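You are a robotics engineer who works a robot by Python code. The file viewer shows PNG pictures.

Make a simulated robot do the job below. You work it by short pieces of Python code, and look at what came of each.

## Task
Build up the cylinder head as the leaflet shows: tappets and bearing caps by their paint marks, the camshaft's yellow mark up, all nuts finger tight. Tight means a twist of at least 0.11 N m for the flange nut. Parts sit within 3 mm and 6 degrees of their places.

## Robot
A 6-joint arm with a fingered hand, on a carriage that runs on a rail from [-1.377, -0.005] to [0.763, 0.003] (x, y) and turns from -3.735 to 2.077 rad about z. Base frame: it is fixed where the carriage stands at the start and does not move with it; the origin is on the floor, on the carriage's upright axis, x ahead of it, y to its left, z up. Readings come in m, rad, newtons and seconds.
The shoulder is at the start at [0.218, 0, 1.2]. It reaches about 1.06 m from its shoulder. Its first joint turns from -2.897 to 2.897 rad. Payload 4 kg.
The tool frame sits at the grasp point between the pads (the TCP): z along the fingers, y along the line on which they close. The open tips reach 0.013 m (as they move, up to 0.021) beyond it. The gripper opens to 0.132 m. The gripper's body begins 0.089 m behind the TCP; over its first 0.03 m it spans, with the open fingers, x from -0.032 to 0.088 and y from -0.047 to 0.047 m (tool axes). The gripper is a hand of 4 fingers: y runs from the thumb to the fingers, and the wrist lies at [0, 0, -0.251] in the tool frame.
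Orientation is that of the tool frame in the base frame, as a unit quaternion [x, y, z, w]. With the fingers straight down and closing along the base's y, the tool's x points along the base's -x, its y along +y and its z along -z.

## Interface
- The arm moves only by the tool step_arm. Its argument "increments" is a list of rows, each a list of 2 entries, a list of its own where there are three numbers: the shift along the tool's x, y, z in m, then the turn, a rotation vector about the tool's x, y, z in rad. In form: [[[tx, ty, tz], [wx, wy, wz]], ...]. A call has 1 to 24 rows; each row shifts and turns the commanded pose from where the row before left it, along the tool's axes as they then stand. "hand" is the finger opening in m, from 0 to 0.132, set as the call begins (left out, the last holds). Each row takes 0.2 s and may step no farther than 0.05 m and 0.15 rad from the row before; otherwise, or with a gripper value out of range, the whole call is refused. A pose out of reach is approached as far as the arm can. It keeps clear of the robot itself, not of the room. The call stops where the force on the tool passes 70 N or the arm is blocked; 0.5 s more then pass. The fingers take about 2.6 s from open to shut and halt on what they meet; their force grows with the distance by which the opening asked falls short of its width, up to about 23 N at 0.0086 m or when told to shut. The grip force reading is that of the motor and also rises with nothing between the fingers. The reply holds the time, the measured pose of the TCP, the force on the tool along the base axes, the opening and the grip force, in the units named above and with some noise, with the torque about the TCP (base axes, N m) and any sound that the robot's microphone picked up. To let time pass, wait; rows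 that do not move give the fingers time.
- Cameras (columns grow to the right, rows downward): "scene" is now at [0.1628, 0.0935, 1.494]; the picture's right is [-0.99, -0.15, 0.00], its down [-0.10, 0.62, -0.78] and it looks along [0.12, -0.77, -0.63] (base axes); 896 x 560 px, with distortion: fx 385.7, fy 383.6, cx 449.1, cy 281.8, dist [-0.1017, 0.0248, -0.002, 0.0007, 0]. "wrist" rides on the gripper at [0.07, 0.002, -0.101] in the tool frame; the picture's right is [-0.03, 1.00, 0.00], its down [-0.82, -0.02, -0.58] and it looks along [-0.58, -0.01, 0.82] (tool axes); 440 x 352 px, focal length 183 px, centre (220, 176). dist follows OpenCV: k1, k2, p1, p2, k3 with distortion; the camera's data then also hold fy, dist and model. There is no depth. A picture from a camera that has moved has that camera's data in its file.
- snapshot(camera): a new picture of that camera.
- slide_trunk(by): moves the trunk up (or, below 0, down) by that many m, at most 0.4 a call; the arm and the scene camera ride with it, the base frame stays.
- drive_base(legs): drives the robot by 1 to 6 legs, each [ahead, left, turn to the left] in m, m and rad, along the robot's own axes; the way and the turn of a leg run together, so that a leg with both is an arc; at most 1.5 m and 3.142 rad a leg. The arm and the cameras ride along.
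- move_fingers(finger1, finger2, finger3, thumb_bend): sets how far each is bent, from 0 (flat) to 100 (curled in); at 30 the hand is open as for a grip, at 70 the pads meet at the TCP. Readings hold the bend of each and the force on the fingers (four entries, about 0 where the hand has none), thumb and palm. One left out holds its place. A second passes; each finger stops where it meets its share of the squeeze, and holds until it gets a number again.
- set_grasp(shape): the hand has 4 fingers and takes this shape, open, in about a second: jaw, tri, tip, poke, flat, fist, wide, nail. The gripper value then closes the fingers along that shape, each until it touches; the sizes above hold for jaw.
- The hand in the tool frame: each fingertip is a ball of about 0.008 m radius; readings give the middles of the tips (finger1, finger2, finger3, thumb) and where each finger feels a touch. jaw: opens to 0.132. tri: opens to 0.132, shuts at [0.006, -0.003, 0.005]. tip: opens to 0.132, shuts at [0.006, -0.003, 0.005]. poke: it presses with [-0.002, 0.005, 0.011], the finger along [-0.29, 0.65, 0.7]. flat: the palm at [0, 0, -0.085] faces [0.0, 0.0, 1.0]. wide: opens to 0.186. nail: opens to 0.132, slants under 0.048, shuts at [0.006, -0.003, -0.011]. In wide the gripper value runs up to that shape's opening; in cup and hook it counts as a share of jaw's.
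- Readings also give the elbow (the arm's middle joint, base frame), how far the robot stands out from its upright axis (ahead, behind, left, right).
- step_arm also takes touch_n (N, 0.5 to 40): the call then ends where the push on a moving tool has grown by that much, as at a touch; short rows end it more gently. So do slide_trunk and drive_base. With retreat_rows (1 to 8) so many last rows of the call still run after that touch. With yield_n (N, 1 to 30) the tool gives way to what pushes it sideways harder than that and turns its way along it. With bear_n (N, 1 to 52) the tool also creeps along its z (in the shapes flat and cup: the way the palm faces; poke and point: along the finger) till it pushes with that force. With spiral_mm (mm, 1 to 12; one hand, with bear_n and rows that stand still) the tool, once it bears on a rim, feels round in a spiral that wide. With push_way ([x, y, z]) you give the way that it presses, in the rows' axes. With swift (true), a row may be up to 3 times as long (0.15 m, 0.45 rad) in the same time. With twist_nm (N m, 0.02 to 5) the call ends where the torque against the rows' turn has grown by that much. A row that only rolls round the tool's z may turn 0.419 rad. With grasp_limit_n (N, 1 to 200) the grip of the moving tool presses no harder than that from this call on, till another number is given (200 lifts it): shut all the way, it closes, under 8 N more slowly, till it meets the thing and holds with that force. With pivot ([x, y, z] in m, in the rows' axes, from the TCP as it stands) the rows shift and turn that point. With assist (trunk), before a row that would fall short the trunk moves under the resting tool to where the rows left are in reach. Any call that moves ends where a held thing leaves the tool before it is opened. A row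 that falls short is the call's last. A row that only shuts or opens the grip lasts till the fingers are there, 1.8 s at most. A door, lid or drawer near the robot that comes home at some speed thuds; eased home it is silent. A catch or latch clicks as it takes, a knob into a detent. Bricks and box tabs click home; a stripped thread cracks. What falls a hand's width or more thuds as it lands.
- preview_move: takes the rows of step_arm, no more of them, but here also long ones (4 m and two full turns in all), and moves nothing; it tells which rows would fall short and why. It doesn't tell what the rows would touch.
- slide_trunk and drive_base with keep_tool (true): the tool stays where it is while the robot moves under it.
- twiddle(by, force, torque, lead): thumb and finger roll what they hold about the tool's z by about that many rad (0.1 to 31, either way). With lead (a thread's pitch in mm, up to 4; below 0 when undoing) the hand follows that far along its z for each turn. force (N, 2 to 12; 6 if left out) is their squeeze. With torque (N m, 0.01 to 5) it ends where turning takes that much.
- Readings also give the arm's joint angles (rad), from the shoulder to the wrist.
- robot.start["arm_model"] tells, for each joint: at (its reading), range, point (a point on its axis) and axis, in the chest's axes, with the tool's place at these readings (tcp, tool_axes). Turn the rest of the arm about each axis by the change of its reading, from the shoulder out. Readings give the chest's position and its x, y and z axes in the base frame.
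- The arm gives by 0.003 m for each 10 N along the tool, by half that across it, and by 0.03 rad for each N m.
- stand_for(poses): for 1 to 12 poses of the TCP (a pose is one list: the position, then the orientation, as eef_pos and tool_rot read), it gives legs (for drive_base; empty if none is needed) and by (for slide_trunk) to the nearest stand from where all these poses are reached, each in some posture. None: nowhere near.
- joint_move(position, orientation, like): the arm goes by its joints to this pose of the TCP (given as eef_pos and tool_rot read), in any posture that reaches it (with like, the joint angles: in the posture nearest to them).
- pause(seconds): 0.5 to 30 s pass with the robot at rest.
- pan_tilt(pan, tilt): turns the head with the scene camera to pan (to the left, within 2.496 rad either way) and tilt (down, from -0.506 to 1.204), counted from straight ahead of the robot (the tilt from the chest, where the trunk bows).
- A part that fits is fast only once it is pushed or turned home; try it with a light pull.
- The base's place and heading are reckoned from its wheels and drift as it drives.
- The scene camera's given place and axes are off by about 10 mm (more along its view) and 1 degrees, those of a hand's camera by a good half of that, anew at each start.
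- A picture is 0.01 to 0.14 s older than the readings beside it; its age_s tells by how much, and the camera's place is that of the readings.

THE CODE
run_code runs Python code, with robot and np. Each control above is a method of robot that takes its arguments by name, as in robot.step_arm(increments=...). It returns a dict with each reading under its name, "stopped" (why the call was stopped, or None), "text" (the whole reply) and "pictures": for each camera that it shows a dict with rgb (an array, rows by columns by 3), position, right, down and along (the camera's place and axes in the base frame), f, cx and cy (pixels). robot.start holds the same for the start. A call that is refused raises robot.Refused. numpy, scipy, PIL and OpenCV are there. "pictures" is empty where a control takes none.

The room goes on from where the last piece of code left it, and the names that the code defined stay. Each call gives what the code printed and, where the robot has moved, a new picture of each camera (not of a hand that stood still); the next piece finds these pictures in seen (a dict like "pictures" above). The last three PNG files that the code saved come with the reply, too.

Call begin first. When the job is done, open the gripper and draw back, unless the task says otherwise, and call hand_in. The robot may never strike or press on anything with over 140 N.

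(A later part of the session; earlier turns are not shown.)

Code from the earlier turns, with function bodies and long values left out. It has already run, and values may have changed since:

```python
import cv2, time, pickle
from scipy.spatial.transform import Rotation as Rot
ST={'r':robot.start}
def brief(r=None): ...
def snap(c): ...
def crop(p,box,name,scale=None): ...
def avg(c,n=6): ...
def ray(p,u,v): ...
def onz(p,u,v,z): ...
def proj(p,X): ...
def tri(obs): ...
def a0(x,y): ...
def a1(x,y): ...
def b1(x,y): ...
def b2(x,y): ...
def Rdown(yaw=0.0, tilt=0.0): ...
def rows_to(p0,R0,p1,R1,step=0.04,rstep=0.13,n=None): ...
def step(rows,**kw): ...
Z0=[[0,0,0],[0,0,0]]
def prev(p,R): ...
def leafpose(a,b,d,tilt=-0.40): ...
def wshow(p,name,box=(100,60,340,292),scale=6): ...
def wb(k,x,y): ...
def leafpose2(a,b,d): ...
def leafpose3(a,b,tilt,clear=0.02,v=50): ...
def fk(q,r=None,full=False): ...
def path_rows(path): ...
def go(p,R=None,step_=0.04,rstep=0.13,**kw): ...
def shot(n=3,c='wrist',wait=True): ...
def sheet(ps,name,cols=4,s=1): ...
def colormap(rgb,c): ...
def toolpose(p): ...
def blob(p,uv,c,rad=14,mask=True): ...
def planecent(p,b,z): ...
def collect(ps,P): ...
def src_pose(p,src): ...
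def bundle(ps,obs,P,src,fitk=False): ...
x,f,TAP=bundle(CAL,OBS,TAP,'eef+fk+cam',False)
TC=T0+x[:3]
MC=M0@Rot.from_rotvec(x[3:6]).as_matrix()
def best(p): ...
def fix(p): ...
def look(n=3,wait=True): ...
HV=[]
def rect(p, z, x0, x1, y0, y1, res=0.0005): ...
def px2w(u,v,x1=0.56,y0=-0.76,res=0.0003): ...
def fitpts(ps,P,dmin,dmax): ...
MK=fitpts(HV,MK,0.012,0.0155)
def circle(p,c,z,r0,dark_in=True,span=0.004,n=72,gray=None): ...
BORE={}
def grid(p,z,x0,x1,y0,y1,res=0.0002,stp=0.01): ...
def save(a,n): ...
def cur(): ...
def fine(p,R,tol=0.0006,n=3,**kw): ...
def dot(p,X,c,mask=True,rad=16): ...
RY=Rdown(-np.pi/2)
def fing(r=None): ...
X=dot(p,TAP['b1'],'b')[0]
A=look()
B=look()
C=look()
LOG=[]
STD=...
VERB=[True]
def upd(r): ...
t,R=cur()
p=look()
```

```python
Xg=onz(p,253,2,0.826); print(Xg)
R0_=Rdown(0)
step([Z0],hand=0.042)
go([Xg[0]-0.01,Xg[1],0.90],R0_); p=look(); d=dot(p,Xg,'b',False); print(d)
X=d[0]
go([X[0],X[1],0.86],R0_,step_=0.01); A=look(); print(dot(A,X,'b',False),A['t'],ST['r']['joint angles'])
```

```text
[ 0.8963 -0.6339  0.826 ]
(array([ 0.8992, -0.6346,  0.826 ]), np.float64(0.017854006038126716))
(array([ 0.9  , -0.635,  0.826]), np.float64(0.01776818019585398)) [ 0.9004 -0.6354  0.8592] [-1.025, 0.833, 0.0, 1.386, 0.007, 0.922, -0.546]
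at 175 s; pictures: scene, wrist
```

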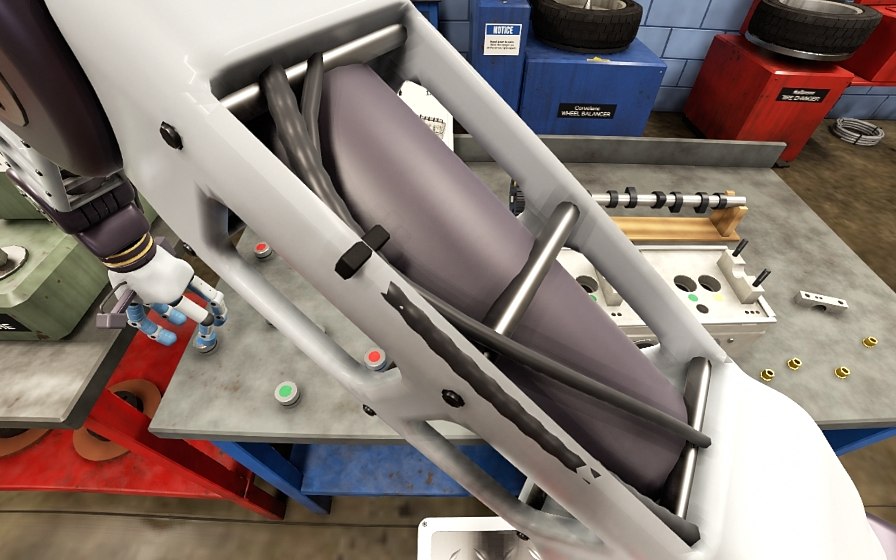

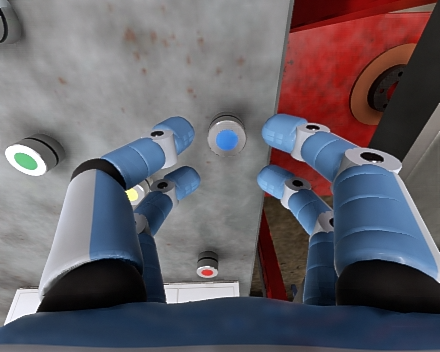

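```python
X=dot(A,X,'b',False)[0]
go([X[0],X[1],0.826],R0_,step_=0.005,touch_n=4); print(fine([X[0],X[1],0.826],R0_)); brief()
B=look(); d=dot(B,X,'b',False); print(d)
if d is not None and np.linalg.norm(d[0]-X)<0.003:
    r=step([Z0],hand=0.0,grasp_limit_n=12); brief(); fing()
    C=look(); brief(); fing(); print(dot(C,X,'b',False),C['t'])
    sheet([B,C],'a.png',2,2)
```

```text
(array([0.6821, 0.024 , 0.3692]), array([-1.5532, -0.6005, -0.6967]))
t 178.2 pos [0.9006, -0.635, 0.8267] z [ 0.001 -0.001 -1.   ] y [1.    0.    0.001] F [0.3, 0.2, 0.2] T [0.0, 0.02, 0.0] w 0.0424 gf 0.0 stop None
(array([ 0.8996, -0.6345,  0.826 ]), np.float64(0.01794350675147613))
  >> 180.4 touch: [[0.0145, 0.0092, 0.0033], [-0.0135, 0.0087, 0.004], [-0.0142, -0.0078, 0.0048], [0.0141, -0.0076, 0.0054]]
t 180.4 pos [0.9005, -0.6351, 0.8264] z [ 0.001 -0.001 -1.   ] y [1.    0.    0.001] F [-0.5, -0.3, 0.2] T [0.02, -0.02, -0.03] w 0.0089 gf 11.8 stop None
 tips [[0.018, 0.0116, 0.0036], [-0.0172, 0.0115, 0.0037], [-0.0184, -0.0096, 0.0054], [0.0185, -0.0113, 0.0052]] ff [5.6, 4.9, 5.7, 0.0, 5.2, 0.0] bend [68.0, 69.0, 69.0, 67.0]
  > mean force: [0.32, -0.15, 0.12]
  > touch: [[0.0145, 0.0092, 0.0033], [-0.0135, 0.0087, 0.004], [-0.0142, -0.0078, 0.0048], [0.0141, -0.0076, 0.0054]]
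  > joints allow a turn about the tool's z of: [3.491, -2.443]
  >> 180.9 touch: [[0.0141, 0.0083, 0.0043], [-0.0138, 0.0061, 0.0043], [-0.014, -0.006, 0.0048], [0.0147, -0.0072, 0.0036]]
t 180.9 pos [0.9004, -0.6351, 0.8264] z [ 0.001 -0.001 -1.   ] y [1.    0.    0.001] F [0.4, -0.4, 0.1] T [0.01, 0.01, -0.01] w 0.0094 gf 12.1 stop None
 tips [[0.0185, 0.0115, 0.004], [-0.0183, 0.0079, 0.003], [-0.0182, -0.008, 0.0045], [0.0185, -0.0096, 0.0042]] ff [12.4, 9.8, 10.7, 0.0, 10.3, 0.0] bend [69.0, 70.0, 70.0, 68.0]
  > mean force: [-0.05, -0.03, 0.14]
  > touch: [[0.0141, 0.0083, 0.0043], [-0.0138, 0.0061, 0.0043], [-0.014, -0.006, 0.0048], [0.0147, -0.0072, 0.0036]]
(array([ 0.9008, -0.6348,  0.826 ]), np.float64(0.018102591988867798)) [ 0.9009 -0.6348  0.8254]
at 181 s; pictures: scene, wrist, a.png
```

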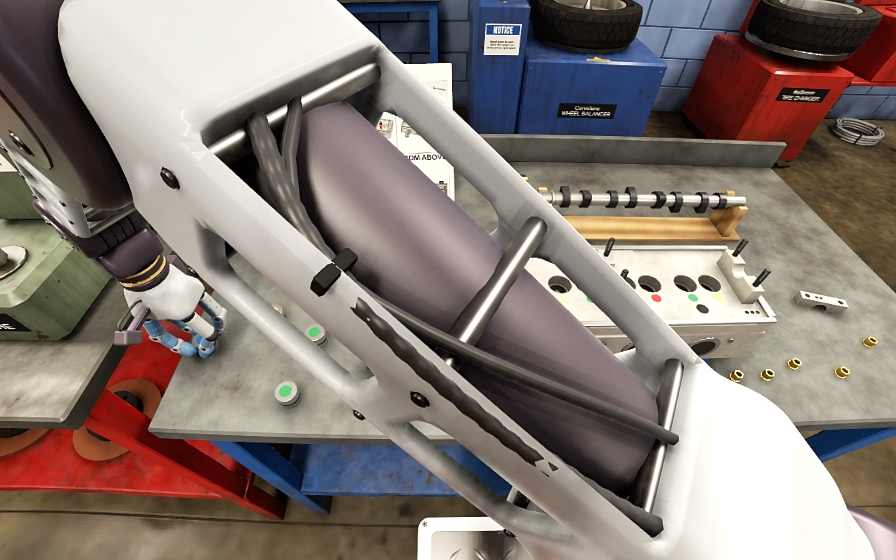

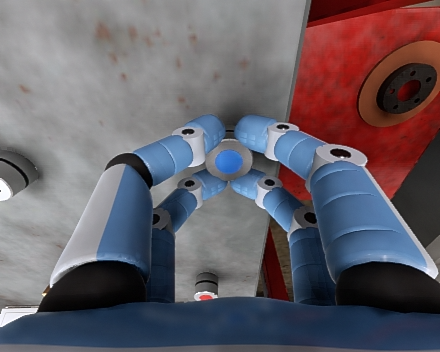

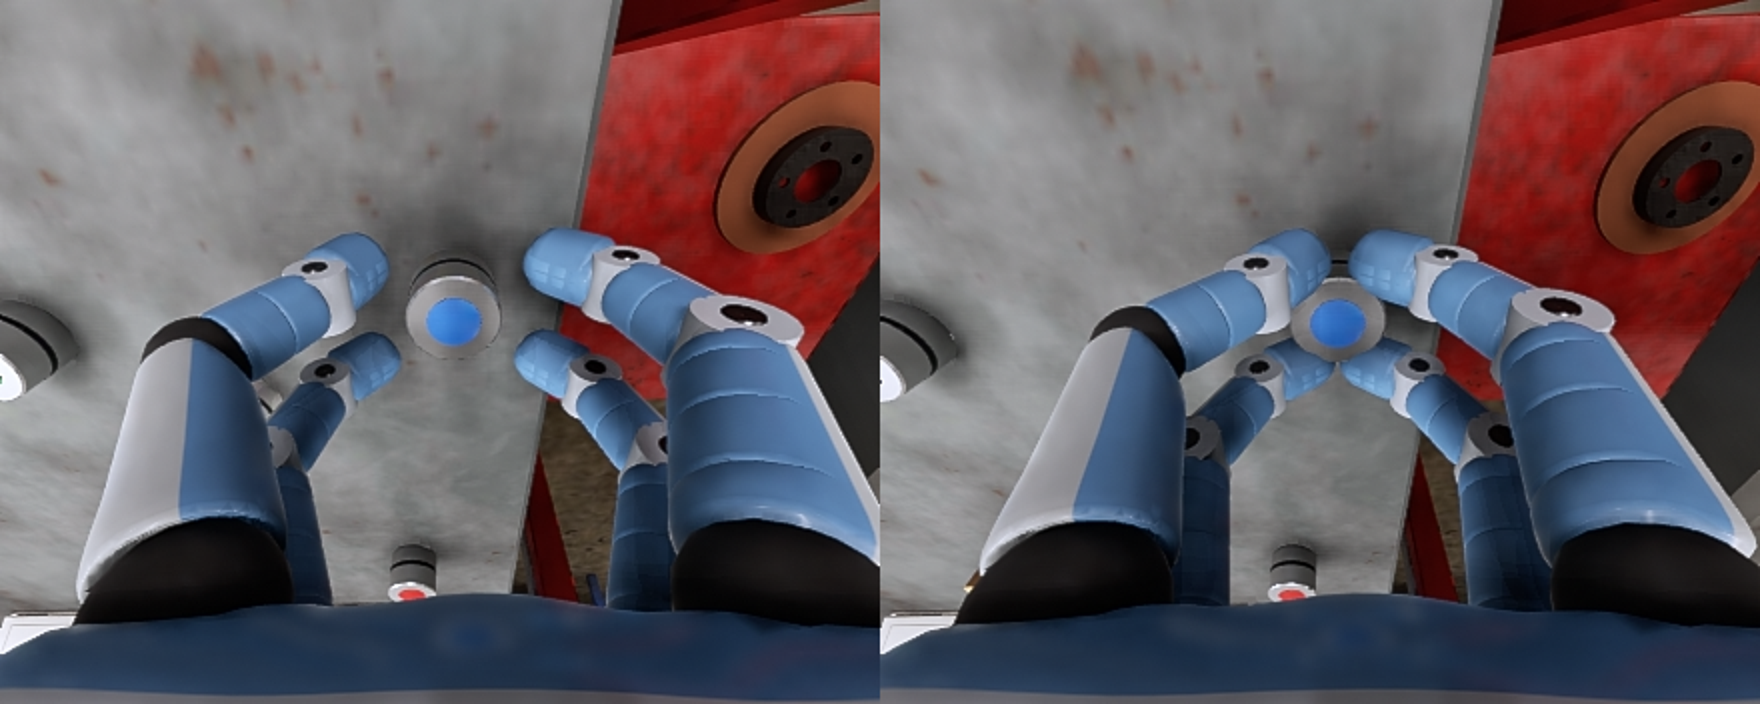

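```python
VERB[0]=True
STD=STD+('touch',)
def toolcam(p):
    q=dict(p); q['position']=TC*np.array([1,-1,-1]); F=np.diag([1,-1,-1.]); C=F@MC
    q['right'],q['down'],q['along']=C.T; return q
def held(p,c,xy,ztop):
    # dot of a held tappet in tool axes; ztop = tool z of its top face
    q=toolcam(p); d=dot(q,np.array([xy[0],-xy[1],-ztop]),c,False,rad=8)
    if d is None: return None
    return d[0]*np.array([1,-1,-1]),d[1]
zt=C['t'][2]-0.826; print(zt,held(C,'b',(0,0),zt))
t,R=cur(); go(t+[0,0,0.02],R0_,step_=0.007); p=look(); print(held(p,'b',(0,0),zt)); brief(); fing()
go([0.86,-0.635,1.02],R0_,step_=0.03)
b=BORE['b2']
go([b[0],b[1],1.02],RY,step_=0.03); p=look(); print(held(p,'b',(0,0),zt)); brief(); fing()
go([b[0],b[1],0.956],RY,step_=0.015); print(fine([b[0],b[1],0.956],RY)); p=look(); print(held(p,'b',(0,0),zt))
crop(p,(0,0,440,352),'a.png',3)
```

```text
-0.0006143167617127521 (array([-0.    , -0.0001, -0.0006]), np.float64(0.018096348396706152))
(array([-0.    , -0.0001, -0.0006]), np.float64(0.018127126567012205))
t 182.3 pos [0.8999, -0.6356, 0.8465] z [ 0.001 -0.001 -1.   ] y [1.    0.    0.001] F [-0.2, -0.2, -0.4] T [-0.02, -0.03, 0.0] w 0.0094 gf 12.1 stop None
 tips [[0.0185, 0.0115, 0.004], [-0.0183, 0.0079, 0.003], [-0.0182, -0.008, 0.0045], [0.0185, -0.0096, 0.0042]] ff [12.5, 9.9, 10.7, 0.0, 10.4, 0.0] bend [69.0, 70.0, 70.0, 68.0]
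  > mean force: [0.61, -0.19, -0.85]
  > touch: [[0.0142, 0.009, 0.0041], [-0.014, 0.0059, 0.0048], [-0.0137, -0.0063, 0.0055], [0.0145, -0.0069, 0.0038]]
(array([-0.0002, -0.0001, -0.0006]), np.float64(0.017563012608785723))
t 188.0 pos [0.4139, -0.6678, 1.0224] z [-0.004  0.006 -1.   ] y [-0.004 -1.    -0.006] F [0.7, 0.3, -0.8] T [-0.01, 0.02, 0.01] w 0.0089 gf 12.4 stop None
 tips [[0.0185, 0.0115, 0.004], [-0.0177, 0.0091, 0.0037], [-0.0182, -0.008, 0.0045], [0.0185, -0.0096, 0.0042]] ff [14.2, 10.8, 13.1, 0.0, 12.3, 0.0] bend [69.0, 70.0, 70.0, 68.0]
  > mean force: [-0.54, 0.03, -1.11]
  > touch: [[0.014, 0.0081, 0.0051], [-0.014, 0.0058, 0.0044], [-0.0139, -0.006, 0.0057], [0.015, -0.008, 0.0034]]
(array([-0.198 ,  0.2184, -0.5665]), array([ 4.4078,  2.5968, -0.8127]))
(array([-0.0003,  0.0001, -0.0006]), np.float64(0.017473155855663277))
at 192 s; pictures: scene, wrist, a.png
```

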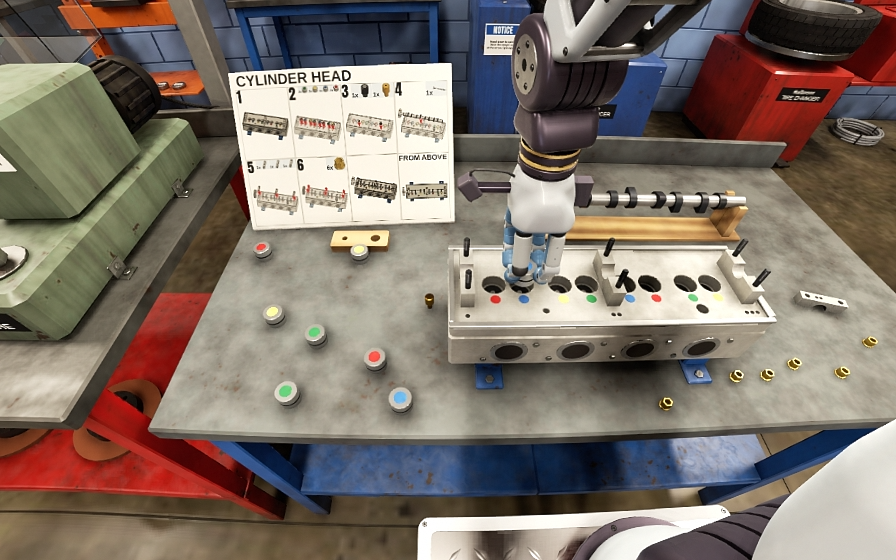

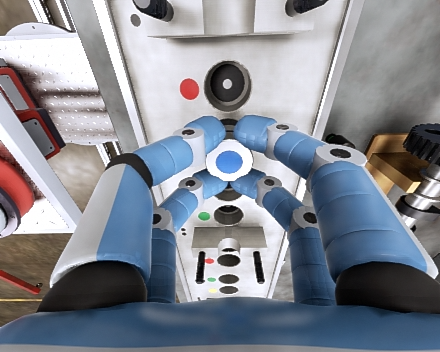

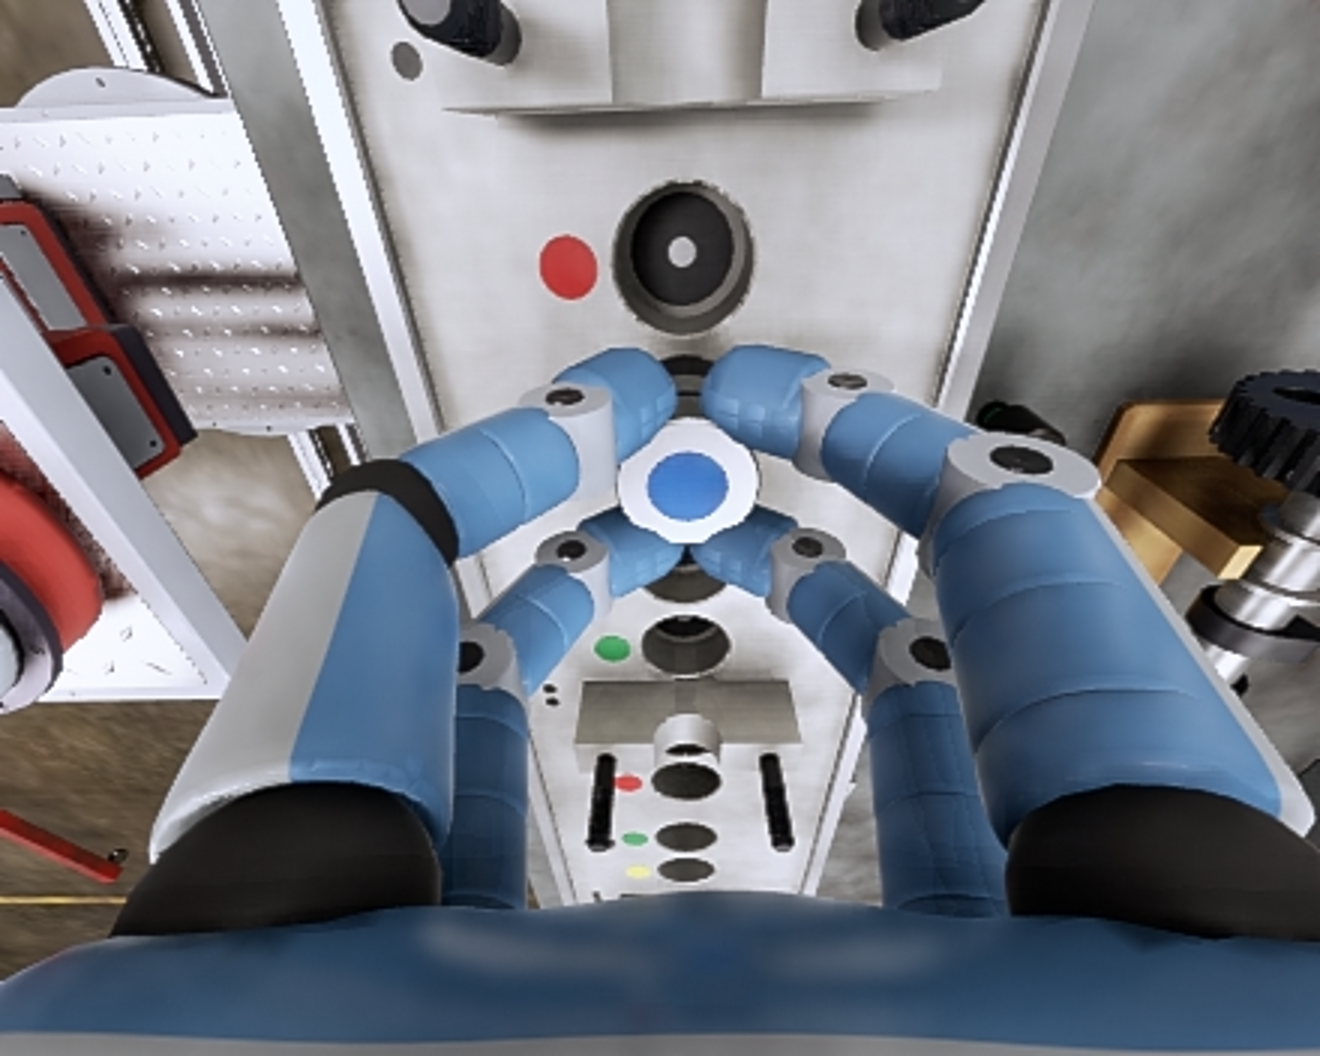

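```python
offs=np.array([157,119,65,27,-27,-65,-119,-157])/1000
keys=list(MK)
mk=np.array([MK[k] for k in keys]); cx=np.mean(mk[:,0]); sl,ic=np.polyfit(offs,mk[:,1],1); print(cx,sl,ic,(mk[:,0]-cx-offs)*1000)
HX=np.array([1,sl,0]); HY=np.array([-sl,1,0]); HC=np.array([cx,ic,0.9203])-0.0268*HY
def H(a,b=0,c=0): return HC+a*HX+b*HY+np.array([0,0,c])
MKM={k:H(o,0.0268) for k,o in zip(keys,offs)}; BOM={k:H(o) for k,o in zip(keys,offs)}
def headoff(p,maxd=0.2,verbose=False):
    es=[];ws=[]
    for k,X in MKM.items():
        dist=np.linalg.norm(X-p['position'])
        if dist>maxd or (X-p['position'])@p['along']<0.03: continue
        d=dot(p,X,k[0],False,rad=5)
        if d is None or not 0.0128<d[1]<0.0150 or np.linalg.norm(d[0]-X)>0.004: continue
        es.append(d[0]-X); ws.append(1/dist**4)
        if verbose: print('   mark',k,(d[0]-X)*1000,round(d[1]*1000,1))
    if not es: return None
    return np.average(es,0,ws)
e=headoff(p,verbose=True); print(e)
def tapbottom(p,c,xy,zt):
    h=held(p,c,xy,zt)[0]; return p['t']+p['R']@(h+[0,0,0.026])
err=BOM['b2']+e-tapbottom(p,'b',(0,0),zt); print(err*1000)
def shift(v,n=1,**kw):
    t,R=cur(); v=np.array(v,float); return step([[list(map(float,R.T@v/n)),[0,0,0]]]*n,**kw)
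shift([err[0],err[1],-0.006],2); p=look(); e=headoff(p,verbose=True); err=BOM['b2']+e-tapbottom(p,'b',(0,0),zt); print(err*1000)
```

```text
0.29562897186696774 0.004113970512354855 -0.6418590211937591 [-0.0743 -0.1027  0.0093  0.0419 -0.1656 -0.0153  0.1256  0.181 ]
   mark r1 [-0.4261  0.0343 -0.    ] 13.4
[-0.0004  0.     -0.    ]
[ 0.6829 -0.1321 -9.9091]
   mark r1 [-0.457   0.6059  0.    ] 13.5
[-0.6067  0.1416 -3.8193]
at 194 s; pictures: scene, wrist
```

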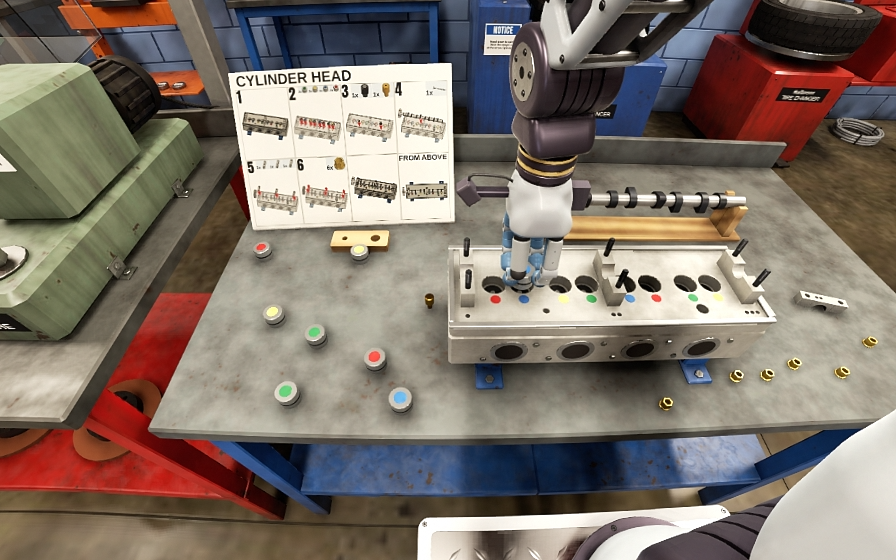

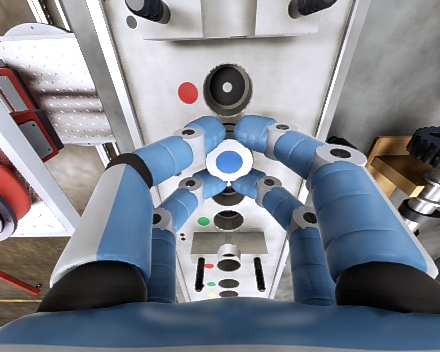

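```python
shift([err[0]*0.7,err[1]*0.7,-0.0015]); p=look(); e=headoff(p,verbose=True); err=BOM['b2']+e-tapbottom(p,'b',(0,0),zt); print(err*1000,p['t'])
t,R=cur()
r=shift([0,0,0.9350-t[2]],10,touch_n=3); brief(); fing()
p=look(); brief(); fing(); e=headoff(p,verbose=True); err=BOM['b2']+e-tapbottom(p,'b',(0,0),zt); print(err*1000,p['t'])
```

```text
mark r1 [-0.5885  0.3267  0.    ] 13.5
[-0.6646  0.1094 -2.6889] [ 0.4152 -0.668   0.9484]
  >> 196.7 stopped in row 7: the force on the tool changed by as much as was asked; the commanded pose now lies on the row's line, as far along as the tool got
t 196.7 pos [0.4149, -0.6697, 0.942] z [-0.002  0.002 -1.   ] y [-0.    -1.    -0.002] F [-0.3, 0.5, -0.2] T [0.0, 0.02, 0.01] w 0.0088 gf 11.7 stop stopped in row 7: the force on the tool changed by as much as was asked; the commanded pose now lies on the row's line, as far along as the tool got
 tips [[0.0185, 0.0115, 0.004], [-0.0177, 0.0091, 0.0037], [-0.0182, -0.008, 0.0045], [0.0185, -0.0096, 0.0042]] ff [15.7, 11.9, 15.5, 0.1, 13.9, 0.0] bend [69.0, 70.0, 70.0, 68.0]
  > touch: [[0.014, 0.0087, 0.0062], [-0.0138, 0.0075, 0.0048], [-0.0143, -0.0056, 0.0071], [0.015, -0.0066, 0.0034]]
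  > joints allow a turn about the tool's z of: [2.793, -3.142]
  > stopped in row 7: the force on the tool changed by as much as was asked; the commanded pose now lies on the row's line, as far along as the tool got
t 197.2 pos [0.4152, -0.6697, 0.9422] z [-0.004  0.002 -1.   ] y [-0.    -1.    -0.002] F [-1.7, -0.2, -0.1] T [0.04, 0.05, -0.02] w 0.009 gf 12.2 stop None
 tips [[0.0185, 0.0115, 0.004], [-0.0177, 0.0091, 0.0037], [-0.0182, -0.008, 0.0045], [0.0185, -0.0096, 0.0042]] ff [15.2, 12.6, 16.5, 0.1, 14.2, 0.0] bend [69.0, 70.0, 70.0, 68.0]
  > mean force: [-2.05, -0.09, 0.43]
  > touch: [[0.014, 0.0084, 0.0055], [-0.014, 0.0071, 0.0048], [-0.0141, -0.0057, 0.0058], [0.0148, -0.0067, 0.0041]]
   mark r1 [ 0.1248 -0.4059  0.    ] 13.5
[-0.0746  0.259   3.7402] [ 0.4154 -0.6688  0.9419]
at 197 s; pictures: scene, wrist
```

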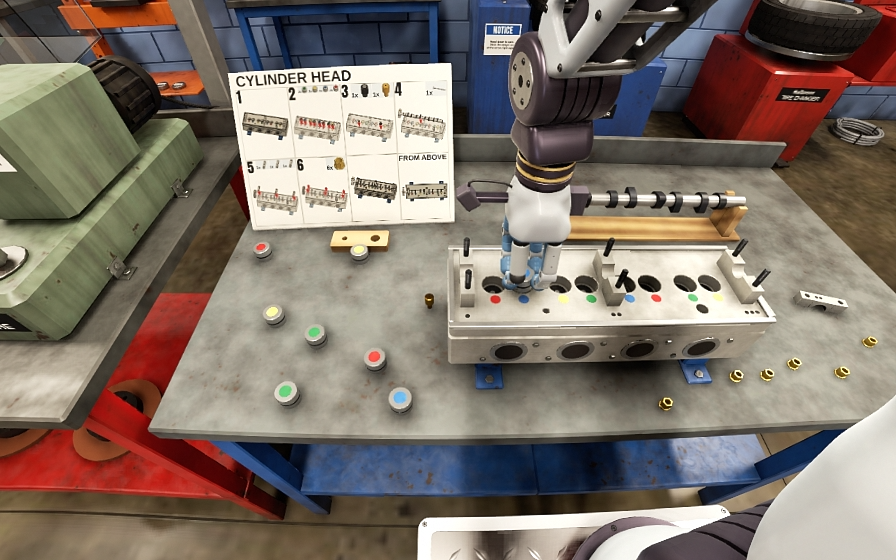

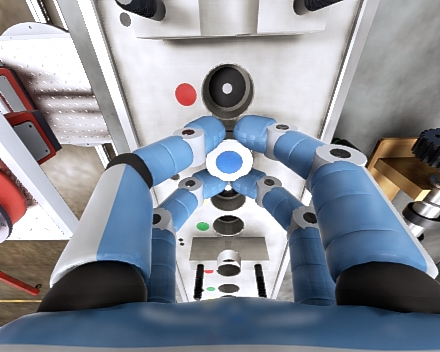

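```python
t,R=cur()
r=shift([-0.0004,0,0.9350-t[2]],6,touch_n=5); brief()
p=look(); brief(); fing(); print(p['t'],held(p,'b',(0,0),zt))
if p['t'][2]<0.938:
    r=step([Z0]*3,hand=0.032); brief(); fing()
    A=look()
    shift([0,0,0.05],3); B=look()
    sheet([A,B],'a.png',2,2)
```

```text
>> 198.6 stopped in row 4: the force on the tool changed by as much as was asked; the commanded pose now lies on the row's line, as far along as the tool got
t 198.6 pos [0.4148, -0.6698, 0.9416] z [-0.002  0.002 -1.   ] y [-0.    -1.    -0.002] F [-3.1, -0.3, 1.0] T [0.01, 0.06, 0.0] w 0.0087 gf 11.7 stop stopped in row 4: the force on the tool changed by as much as was asked; the commanded pose now lies on the row's line, as far along as the tool got
t 199.1 pos [0.4148, -0.6698, 0.9416] z [-0.004  0.002 -1.   ] y [-0.    -1.    -0.002] F [-2.9, -0.1, 1.4] T [-0.06, 0.02, 0.03] w 0.0087 gf 12.2 stop None
 tips [[0.0185, 0.0115, 0.004], [-0.0177, 0.0091, 0.0037], [-0.0182, -0.008, 0.0045], [0.0185, -0.0096, 0.0042]] ff [15.7, 13.4, 16.0, 0.0, 14.5, 0.1] bend [69.0, 70.0, 70.0, 68.0]
  > mean force: [-2.67, -0.2, 1.07]
  > touch: [[0.0141, 0.0081, 0.0059], [-0.0143, 0.0061, 0.0056], [-0.0145, -0.0053, 0.0052], [0.0147, -0.0085, 0.0037]]
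[ 0.4148 -0.6689  0.9415] (array([-0.0005, -0.    , -0.0006]), np.float64(0.01749451451773873))
at 199 s; pictures: scene, wrist
```

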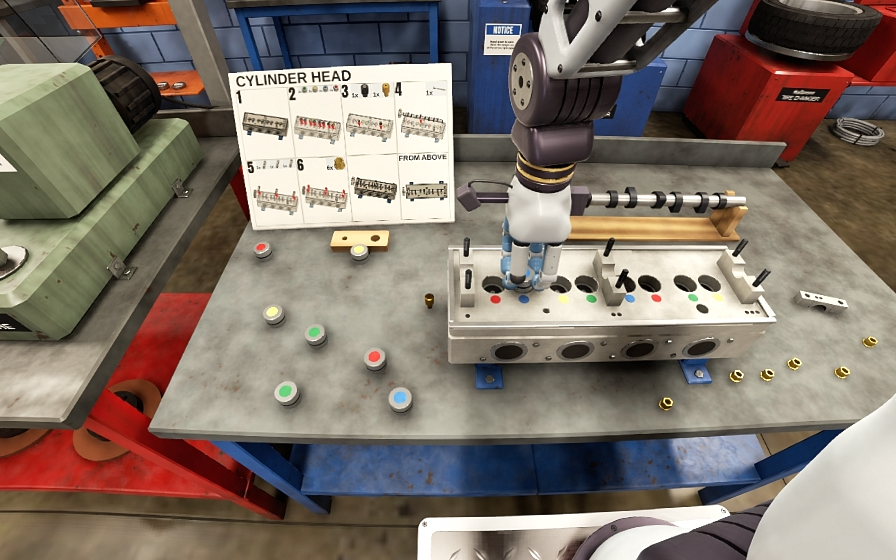

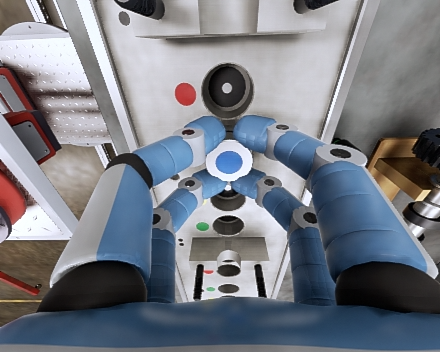

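```python
def mf():
    r=upd(robot.pause(seconds=0.8)); return np.array(r['mean force'])
for i in range(2):
    shift([-0.0005,0,0]); f=mf(); p=look(wait=False); e=headoff(p); print(f,ST['r']['torque'],p['t'],(BOM['b2']+e-tapbottom(p,'b',(0,0),zt))*1000,held(p,'b',(0,0),zt)[0]*1000)
S=avg('scene'); crop(S,(480,230,600,320),'a.png',12); crop(p,(170,100,290,200),'b.png',10)
```

```text
[-2.96 -0.15  1.08] [0.02, 0.05, -0.01] [ 0.4148 -0.6689  0.9415] [0.3965 0.3335 4.1622] [-0.5002 -0.0009 -0.6143]
[-0.67  0.28  0.38] [-0.02, 0.02, 0.0] [ 0.4147 -0.6689  0.9415] [0.4379 0.3692 4.1894] [-0.475  -0.005  -0.6143]
at 202 s; pictures: scene, wrist, a.png, b.png
```

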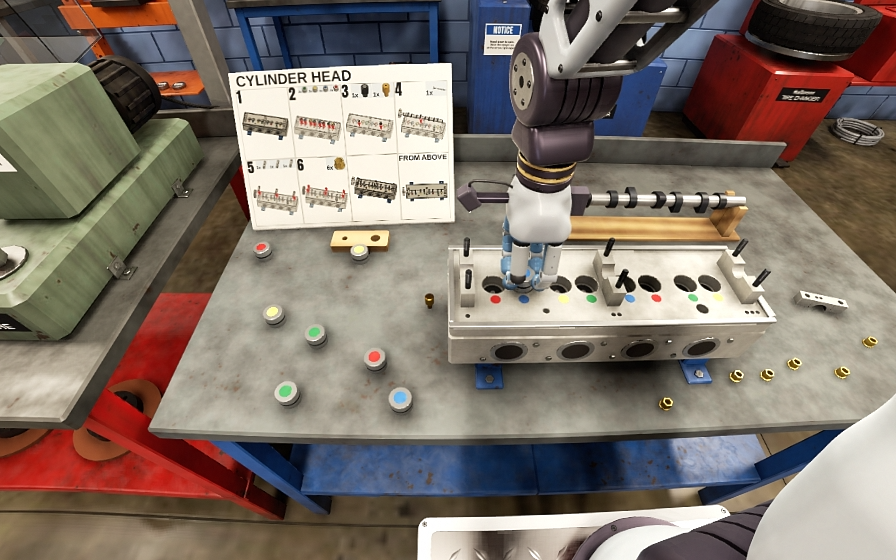

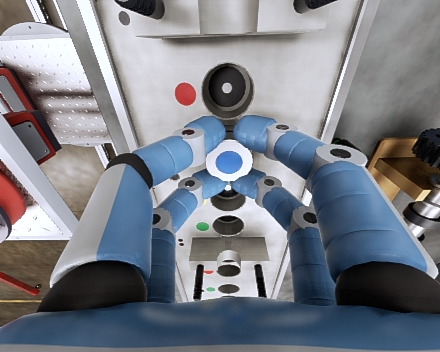

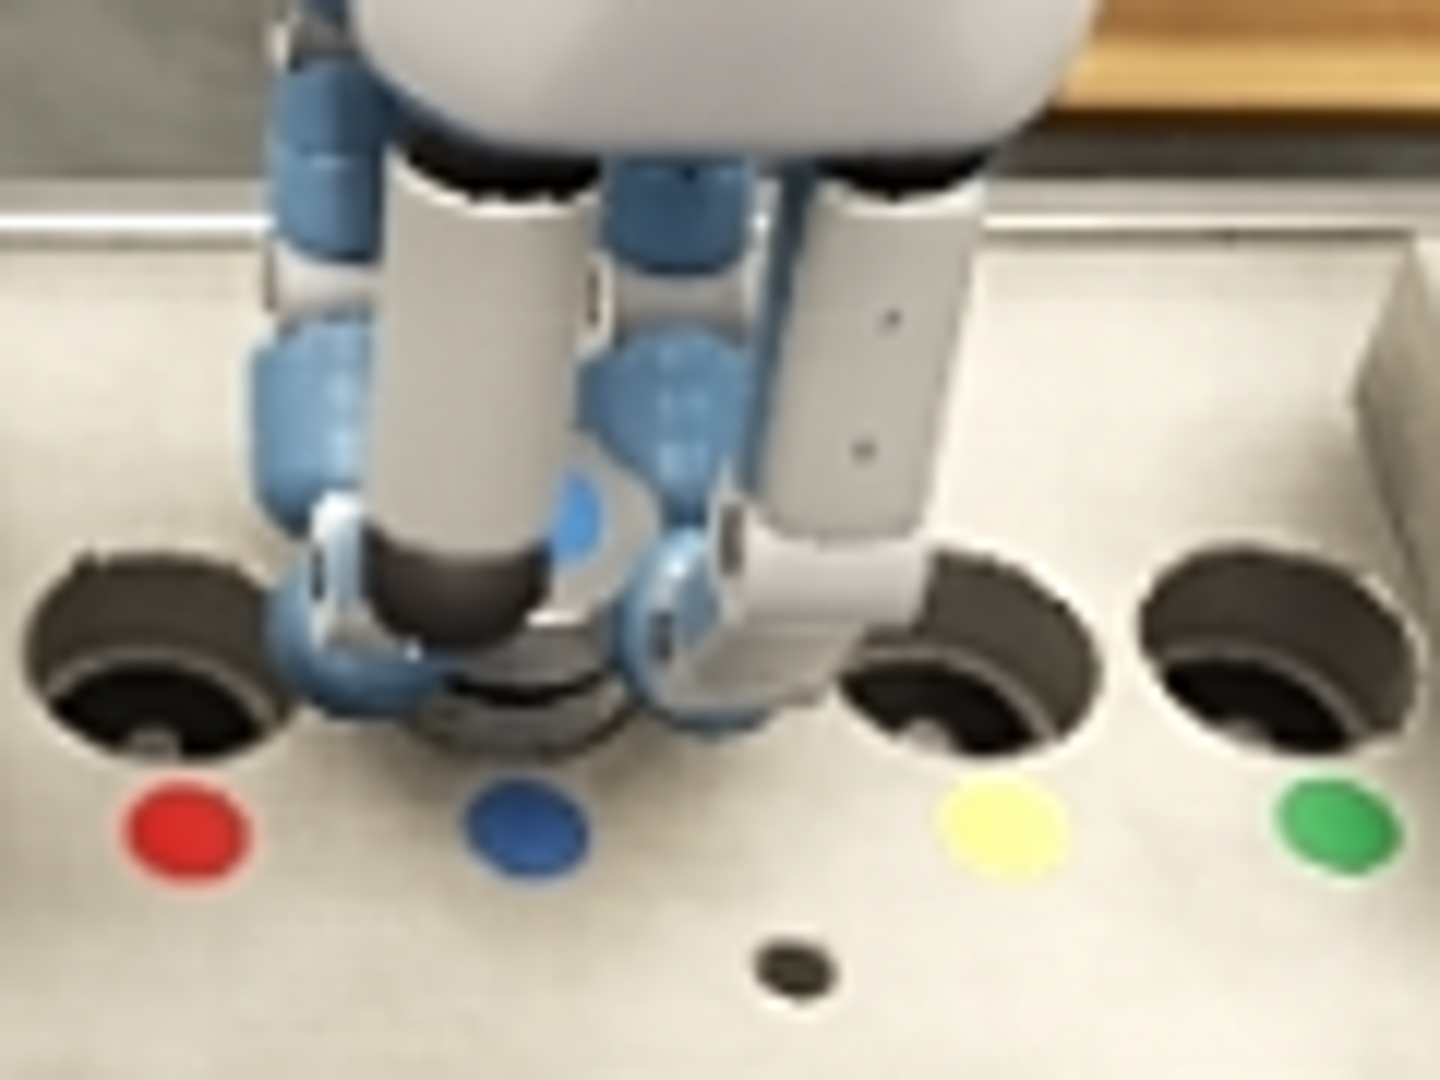

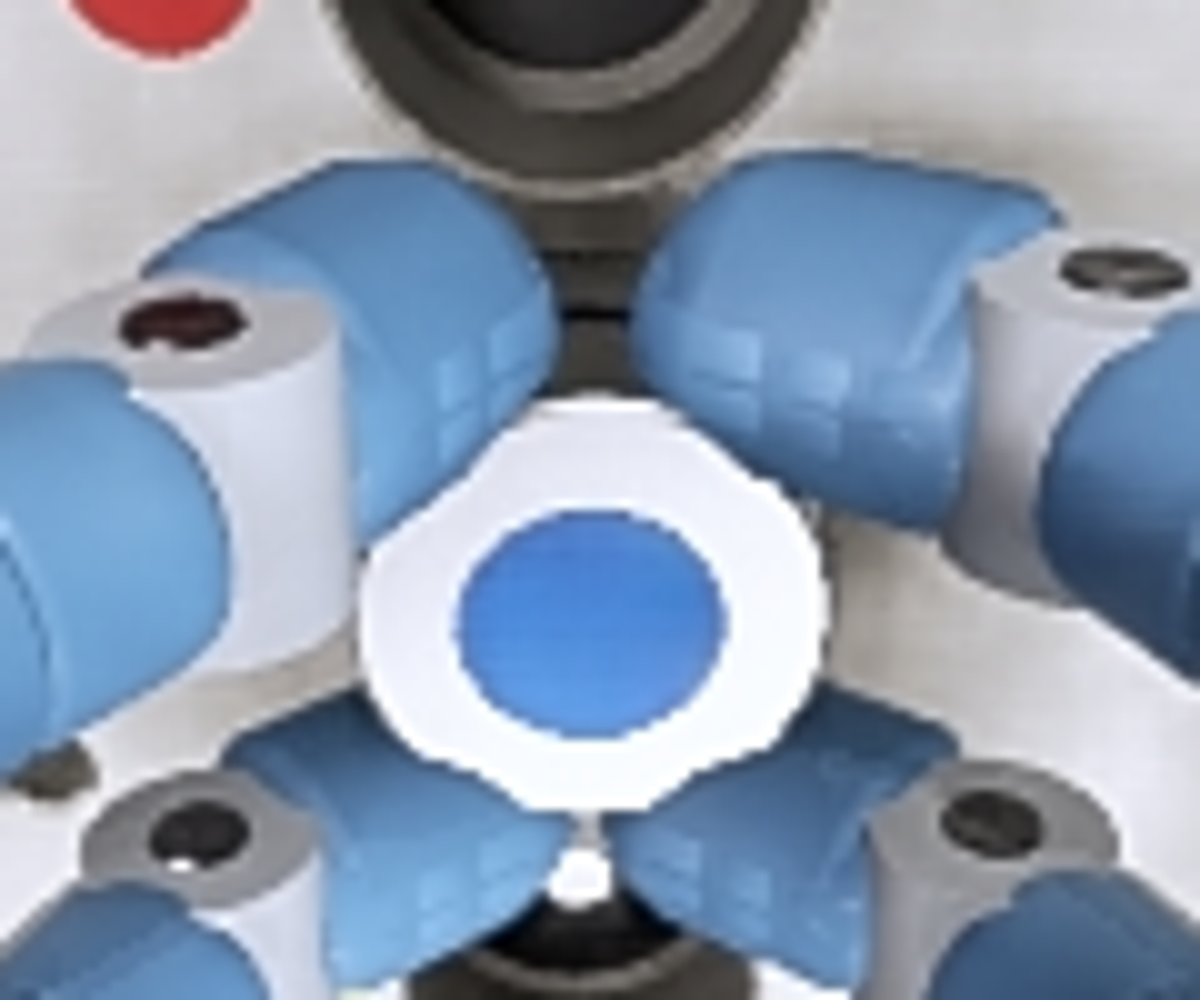

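```python
t,R=cur()
r=shift([0,0,0.9355-t[2]],4,touch_n=8); brief()
f=mf(); p=look(wait=False); print(f,p['t'],held(p,'b',(0,0),zt)); fing()
```

```text
t 204.1 pos [0.4141, -0.6677, 0.9359] z [-0.002  0.002 -1.   ] y [-0.    -1.    -0.002] F [-0.3, -0.6, -0.4] T [-0.01, 0.02, -0.02] w 0.0087 gf 11.9 stop None
[-0.18 -0.1  -0.57] [ 0.4141 -0.668   0.9351] (array([-0.0004, -0.0001, -0.0006]), np.float64(0.017400828301985388))
 tips [[0.0185, 0.0115, 0.004], [-0.0177, 0.0091, 0.0037], [-0.0182, -0.008, 0.0045], [0.0185, -0.0096, 0.0042]] ff [16.5, 13.0, 15.3, 0.0, 15.0, 0.0] bend [69.0, 70.0, 70.0, 68.0]
  > mean force: [-0.18, -0.1, -0.57]
  > touch: [[0.0133, 0.0081, 0.0064], [-0.0148, 0.006, 0.0061], [-0.0141, -0.0057, 0.0061], [0.0146, -0.0065, 0.0039]]
at 205 s; pictures: scene, wrist
```

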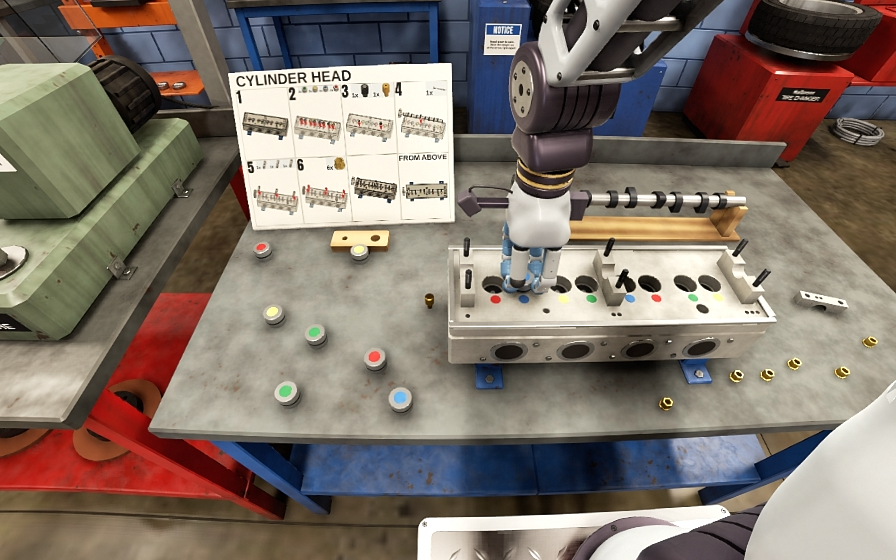

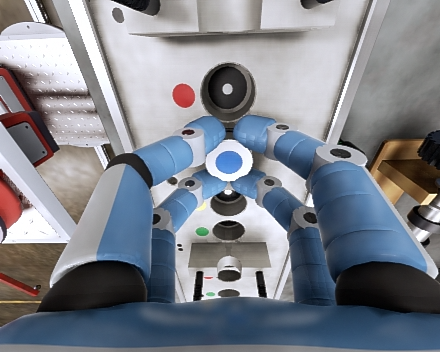

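```python
r=step([Z0]*3,hand=0.032); brief(); fing()
A=look()
shift([0,0,0.07],4); step([Z0],hand=0.06); B=look()
def topz(ps,X,c):
    oo=[]
    for p in ps:
        d=dot(p,X,c,False,rad=8)
        if d is not None: oo.append((p,*proj(p,d[0])))
    return tri(oo)
def seatz(p,k):
    # height of a tappet's top from one oblique view, taking it to be on the bore's axis
    e=headoff(p,0.3); X=BOM[k]+(e if e is not None else 0)
    d=dot(p,X+[0,0,0.002],k[0],False,rad=8)
    if d is None: return None
    o=p['position']; v=d[0]-o; s=(X[:2]-o[:2])@v[:2]/(v[:2]@v[:2]); P=o+s*v
    return (P-X)*1000
print(seatz(A,'b2'),seatz(B,'b2'))
sheet([A,B],'a.png',2,2)
```

```text
t 206.9 pos [0.414, -0.6677, 0.9361] z [-0.002  0.002 -1.   ] y [-0.    -1.    -0.002] F [0.3, 0.2, -0.9] T [0.0, 0.0, -0.01] w 0.0316 gf 0.1 stop None
 tips [[0.0182, 0.024, 0.0053], [-0.0174, 0.0241, 0.0048], [-0.0184, -0.0234, 0.0057], [0.0192, -0.024, 0.0058]] ff [0.0, 0.1, 0.1, 0.0, 0.0, 0.0] bend [60.0, 60.0, 60.0, 61.0]
  > mean force: [-0.05, 0.05, -0.2]
  > joints allow a turn about the tool's z of: [2.793, -3.142]
[ 0.0309 -0.537   7.3715] [ 0.024  -0.3875  6.8387]
at 210 s; pictures: scene, wrist, a.png
```

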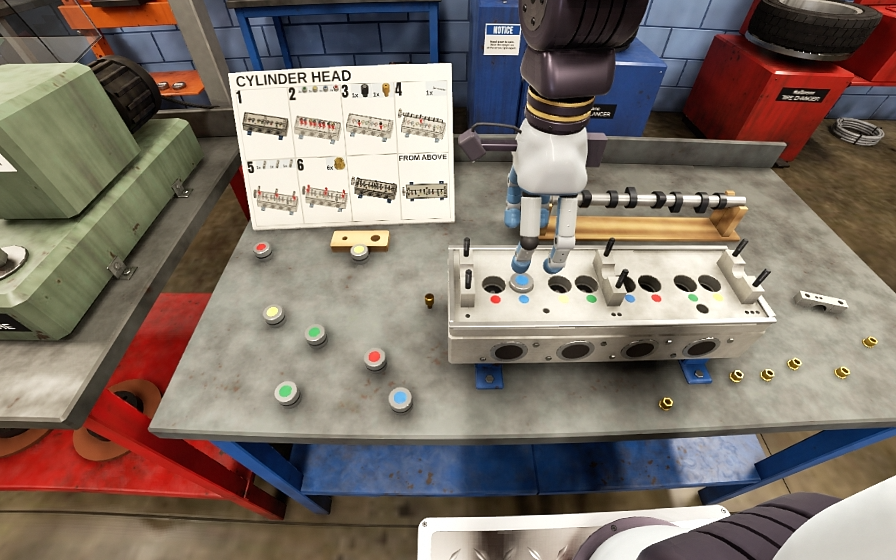

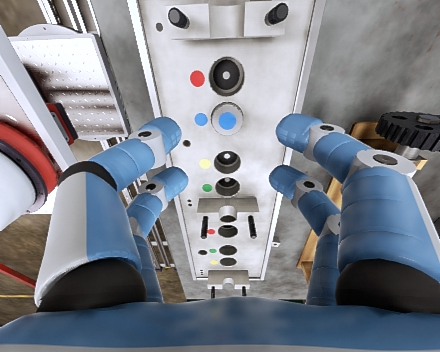

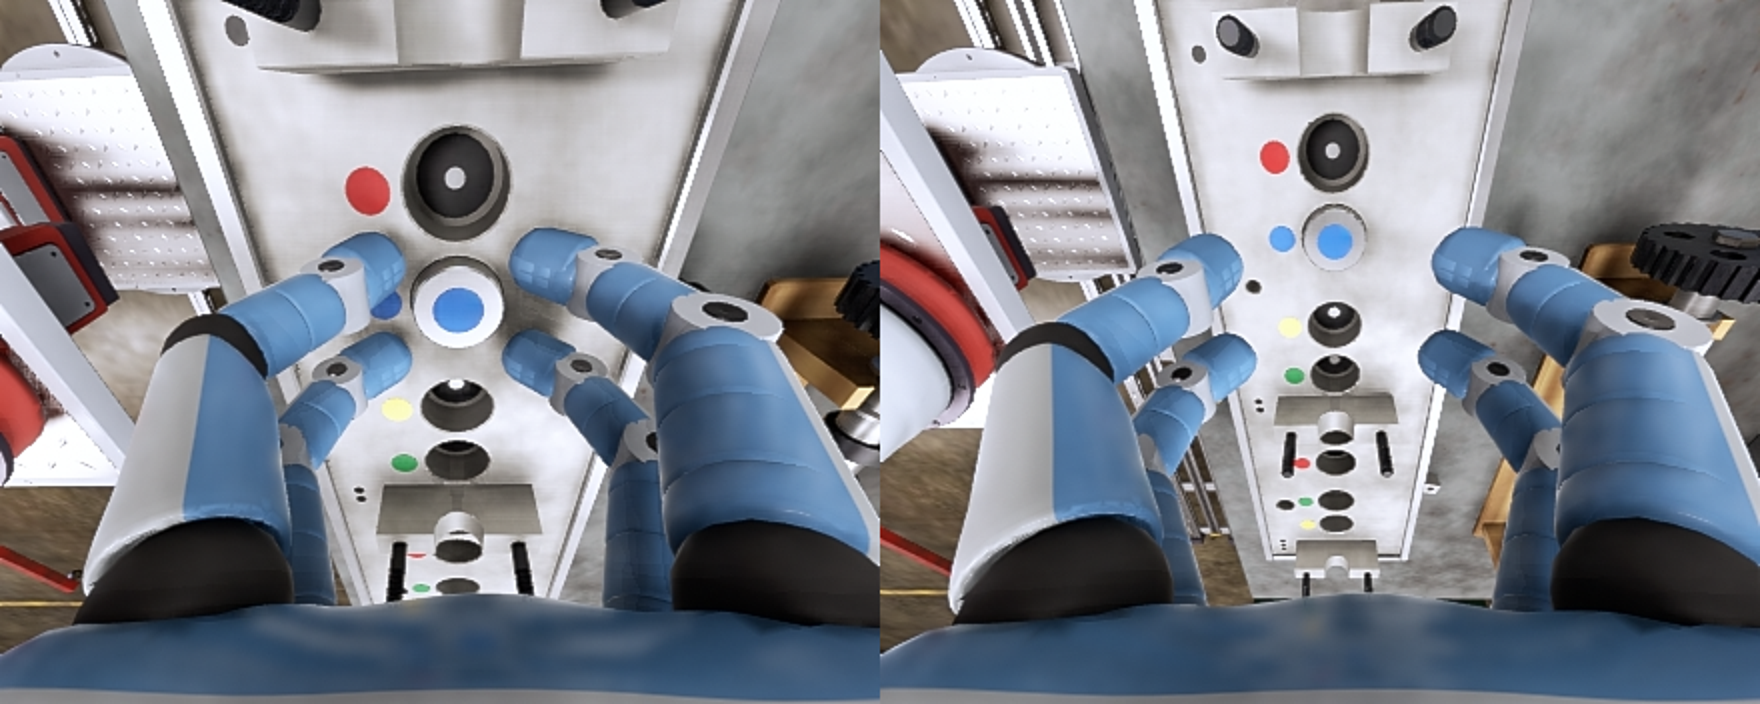

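```python
b=BOM['r1']
zs=(0.904,0.900,0.896,0.892)
ims=[]
for z in zs:
    row=[]
    for q in (A,HV[0],HV[3],HV[1]):
        im=grid(q,z,b[0]-0.022,b[0]+0.022,b[1]-0.022,b[1]+0.022,res=0.00014).copy()
        c=im.shape[0]//2; cv2.circle(im,(c,c),int(0.016/0.00014),(0,255,0),1); cv2.drawMarker(im,(c,c),(255,0,0)); row.append(im[:314,:314])
    ims.append(np.hstack(row))
save(np.vstack(ims),'a.png')
```

```text
at 210 s; pictures: a.png
```

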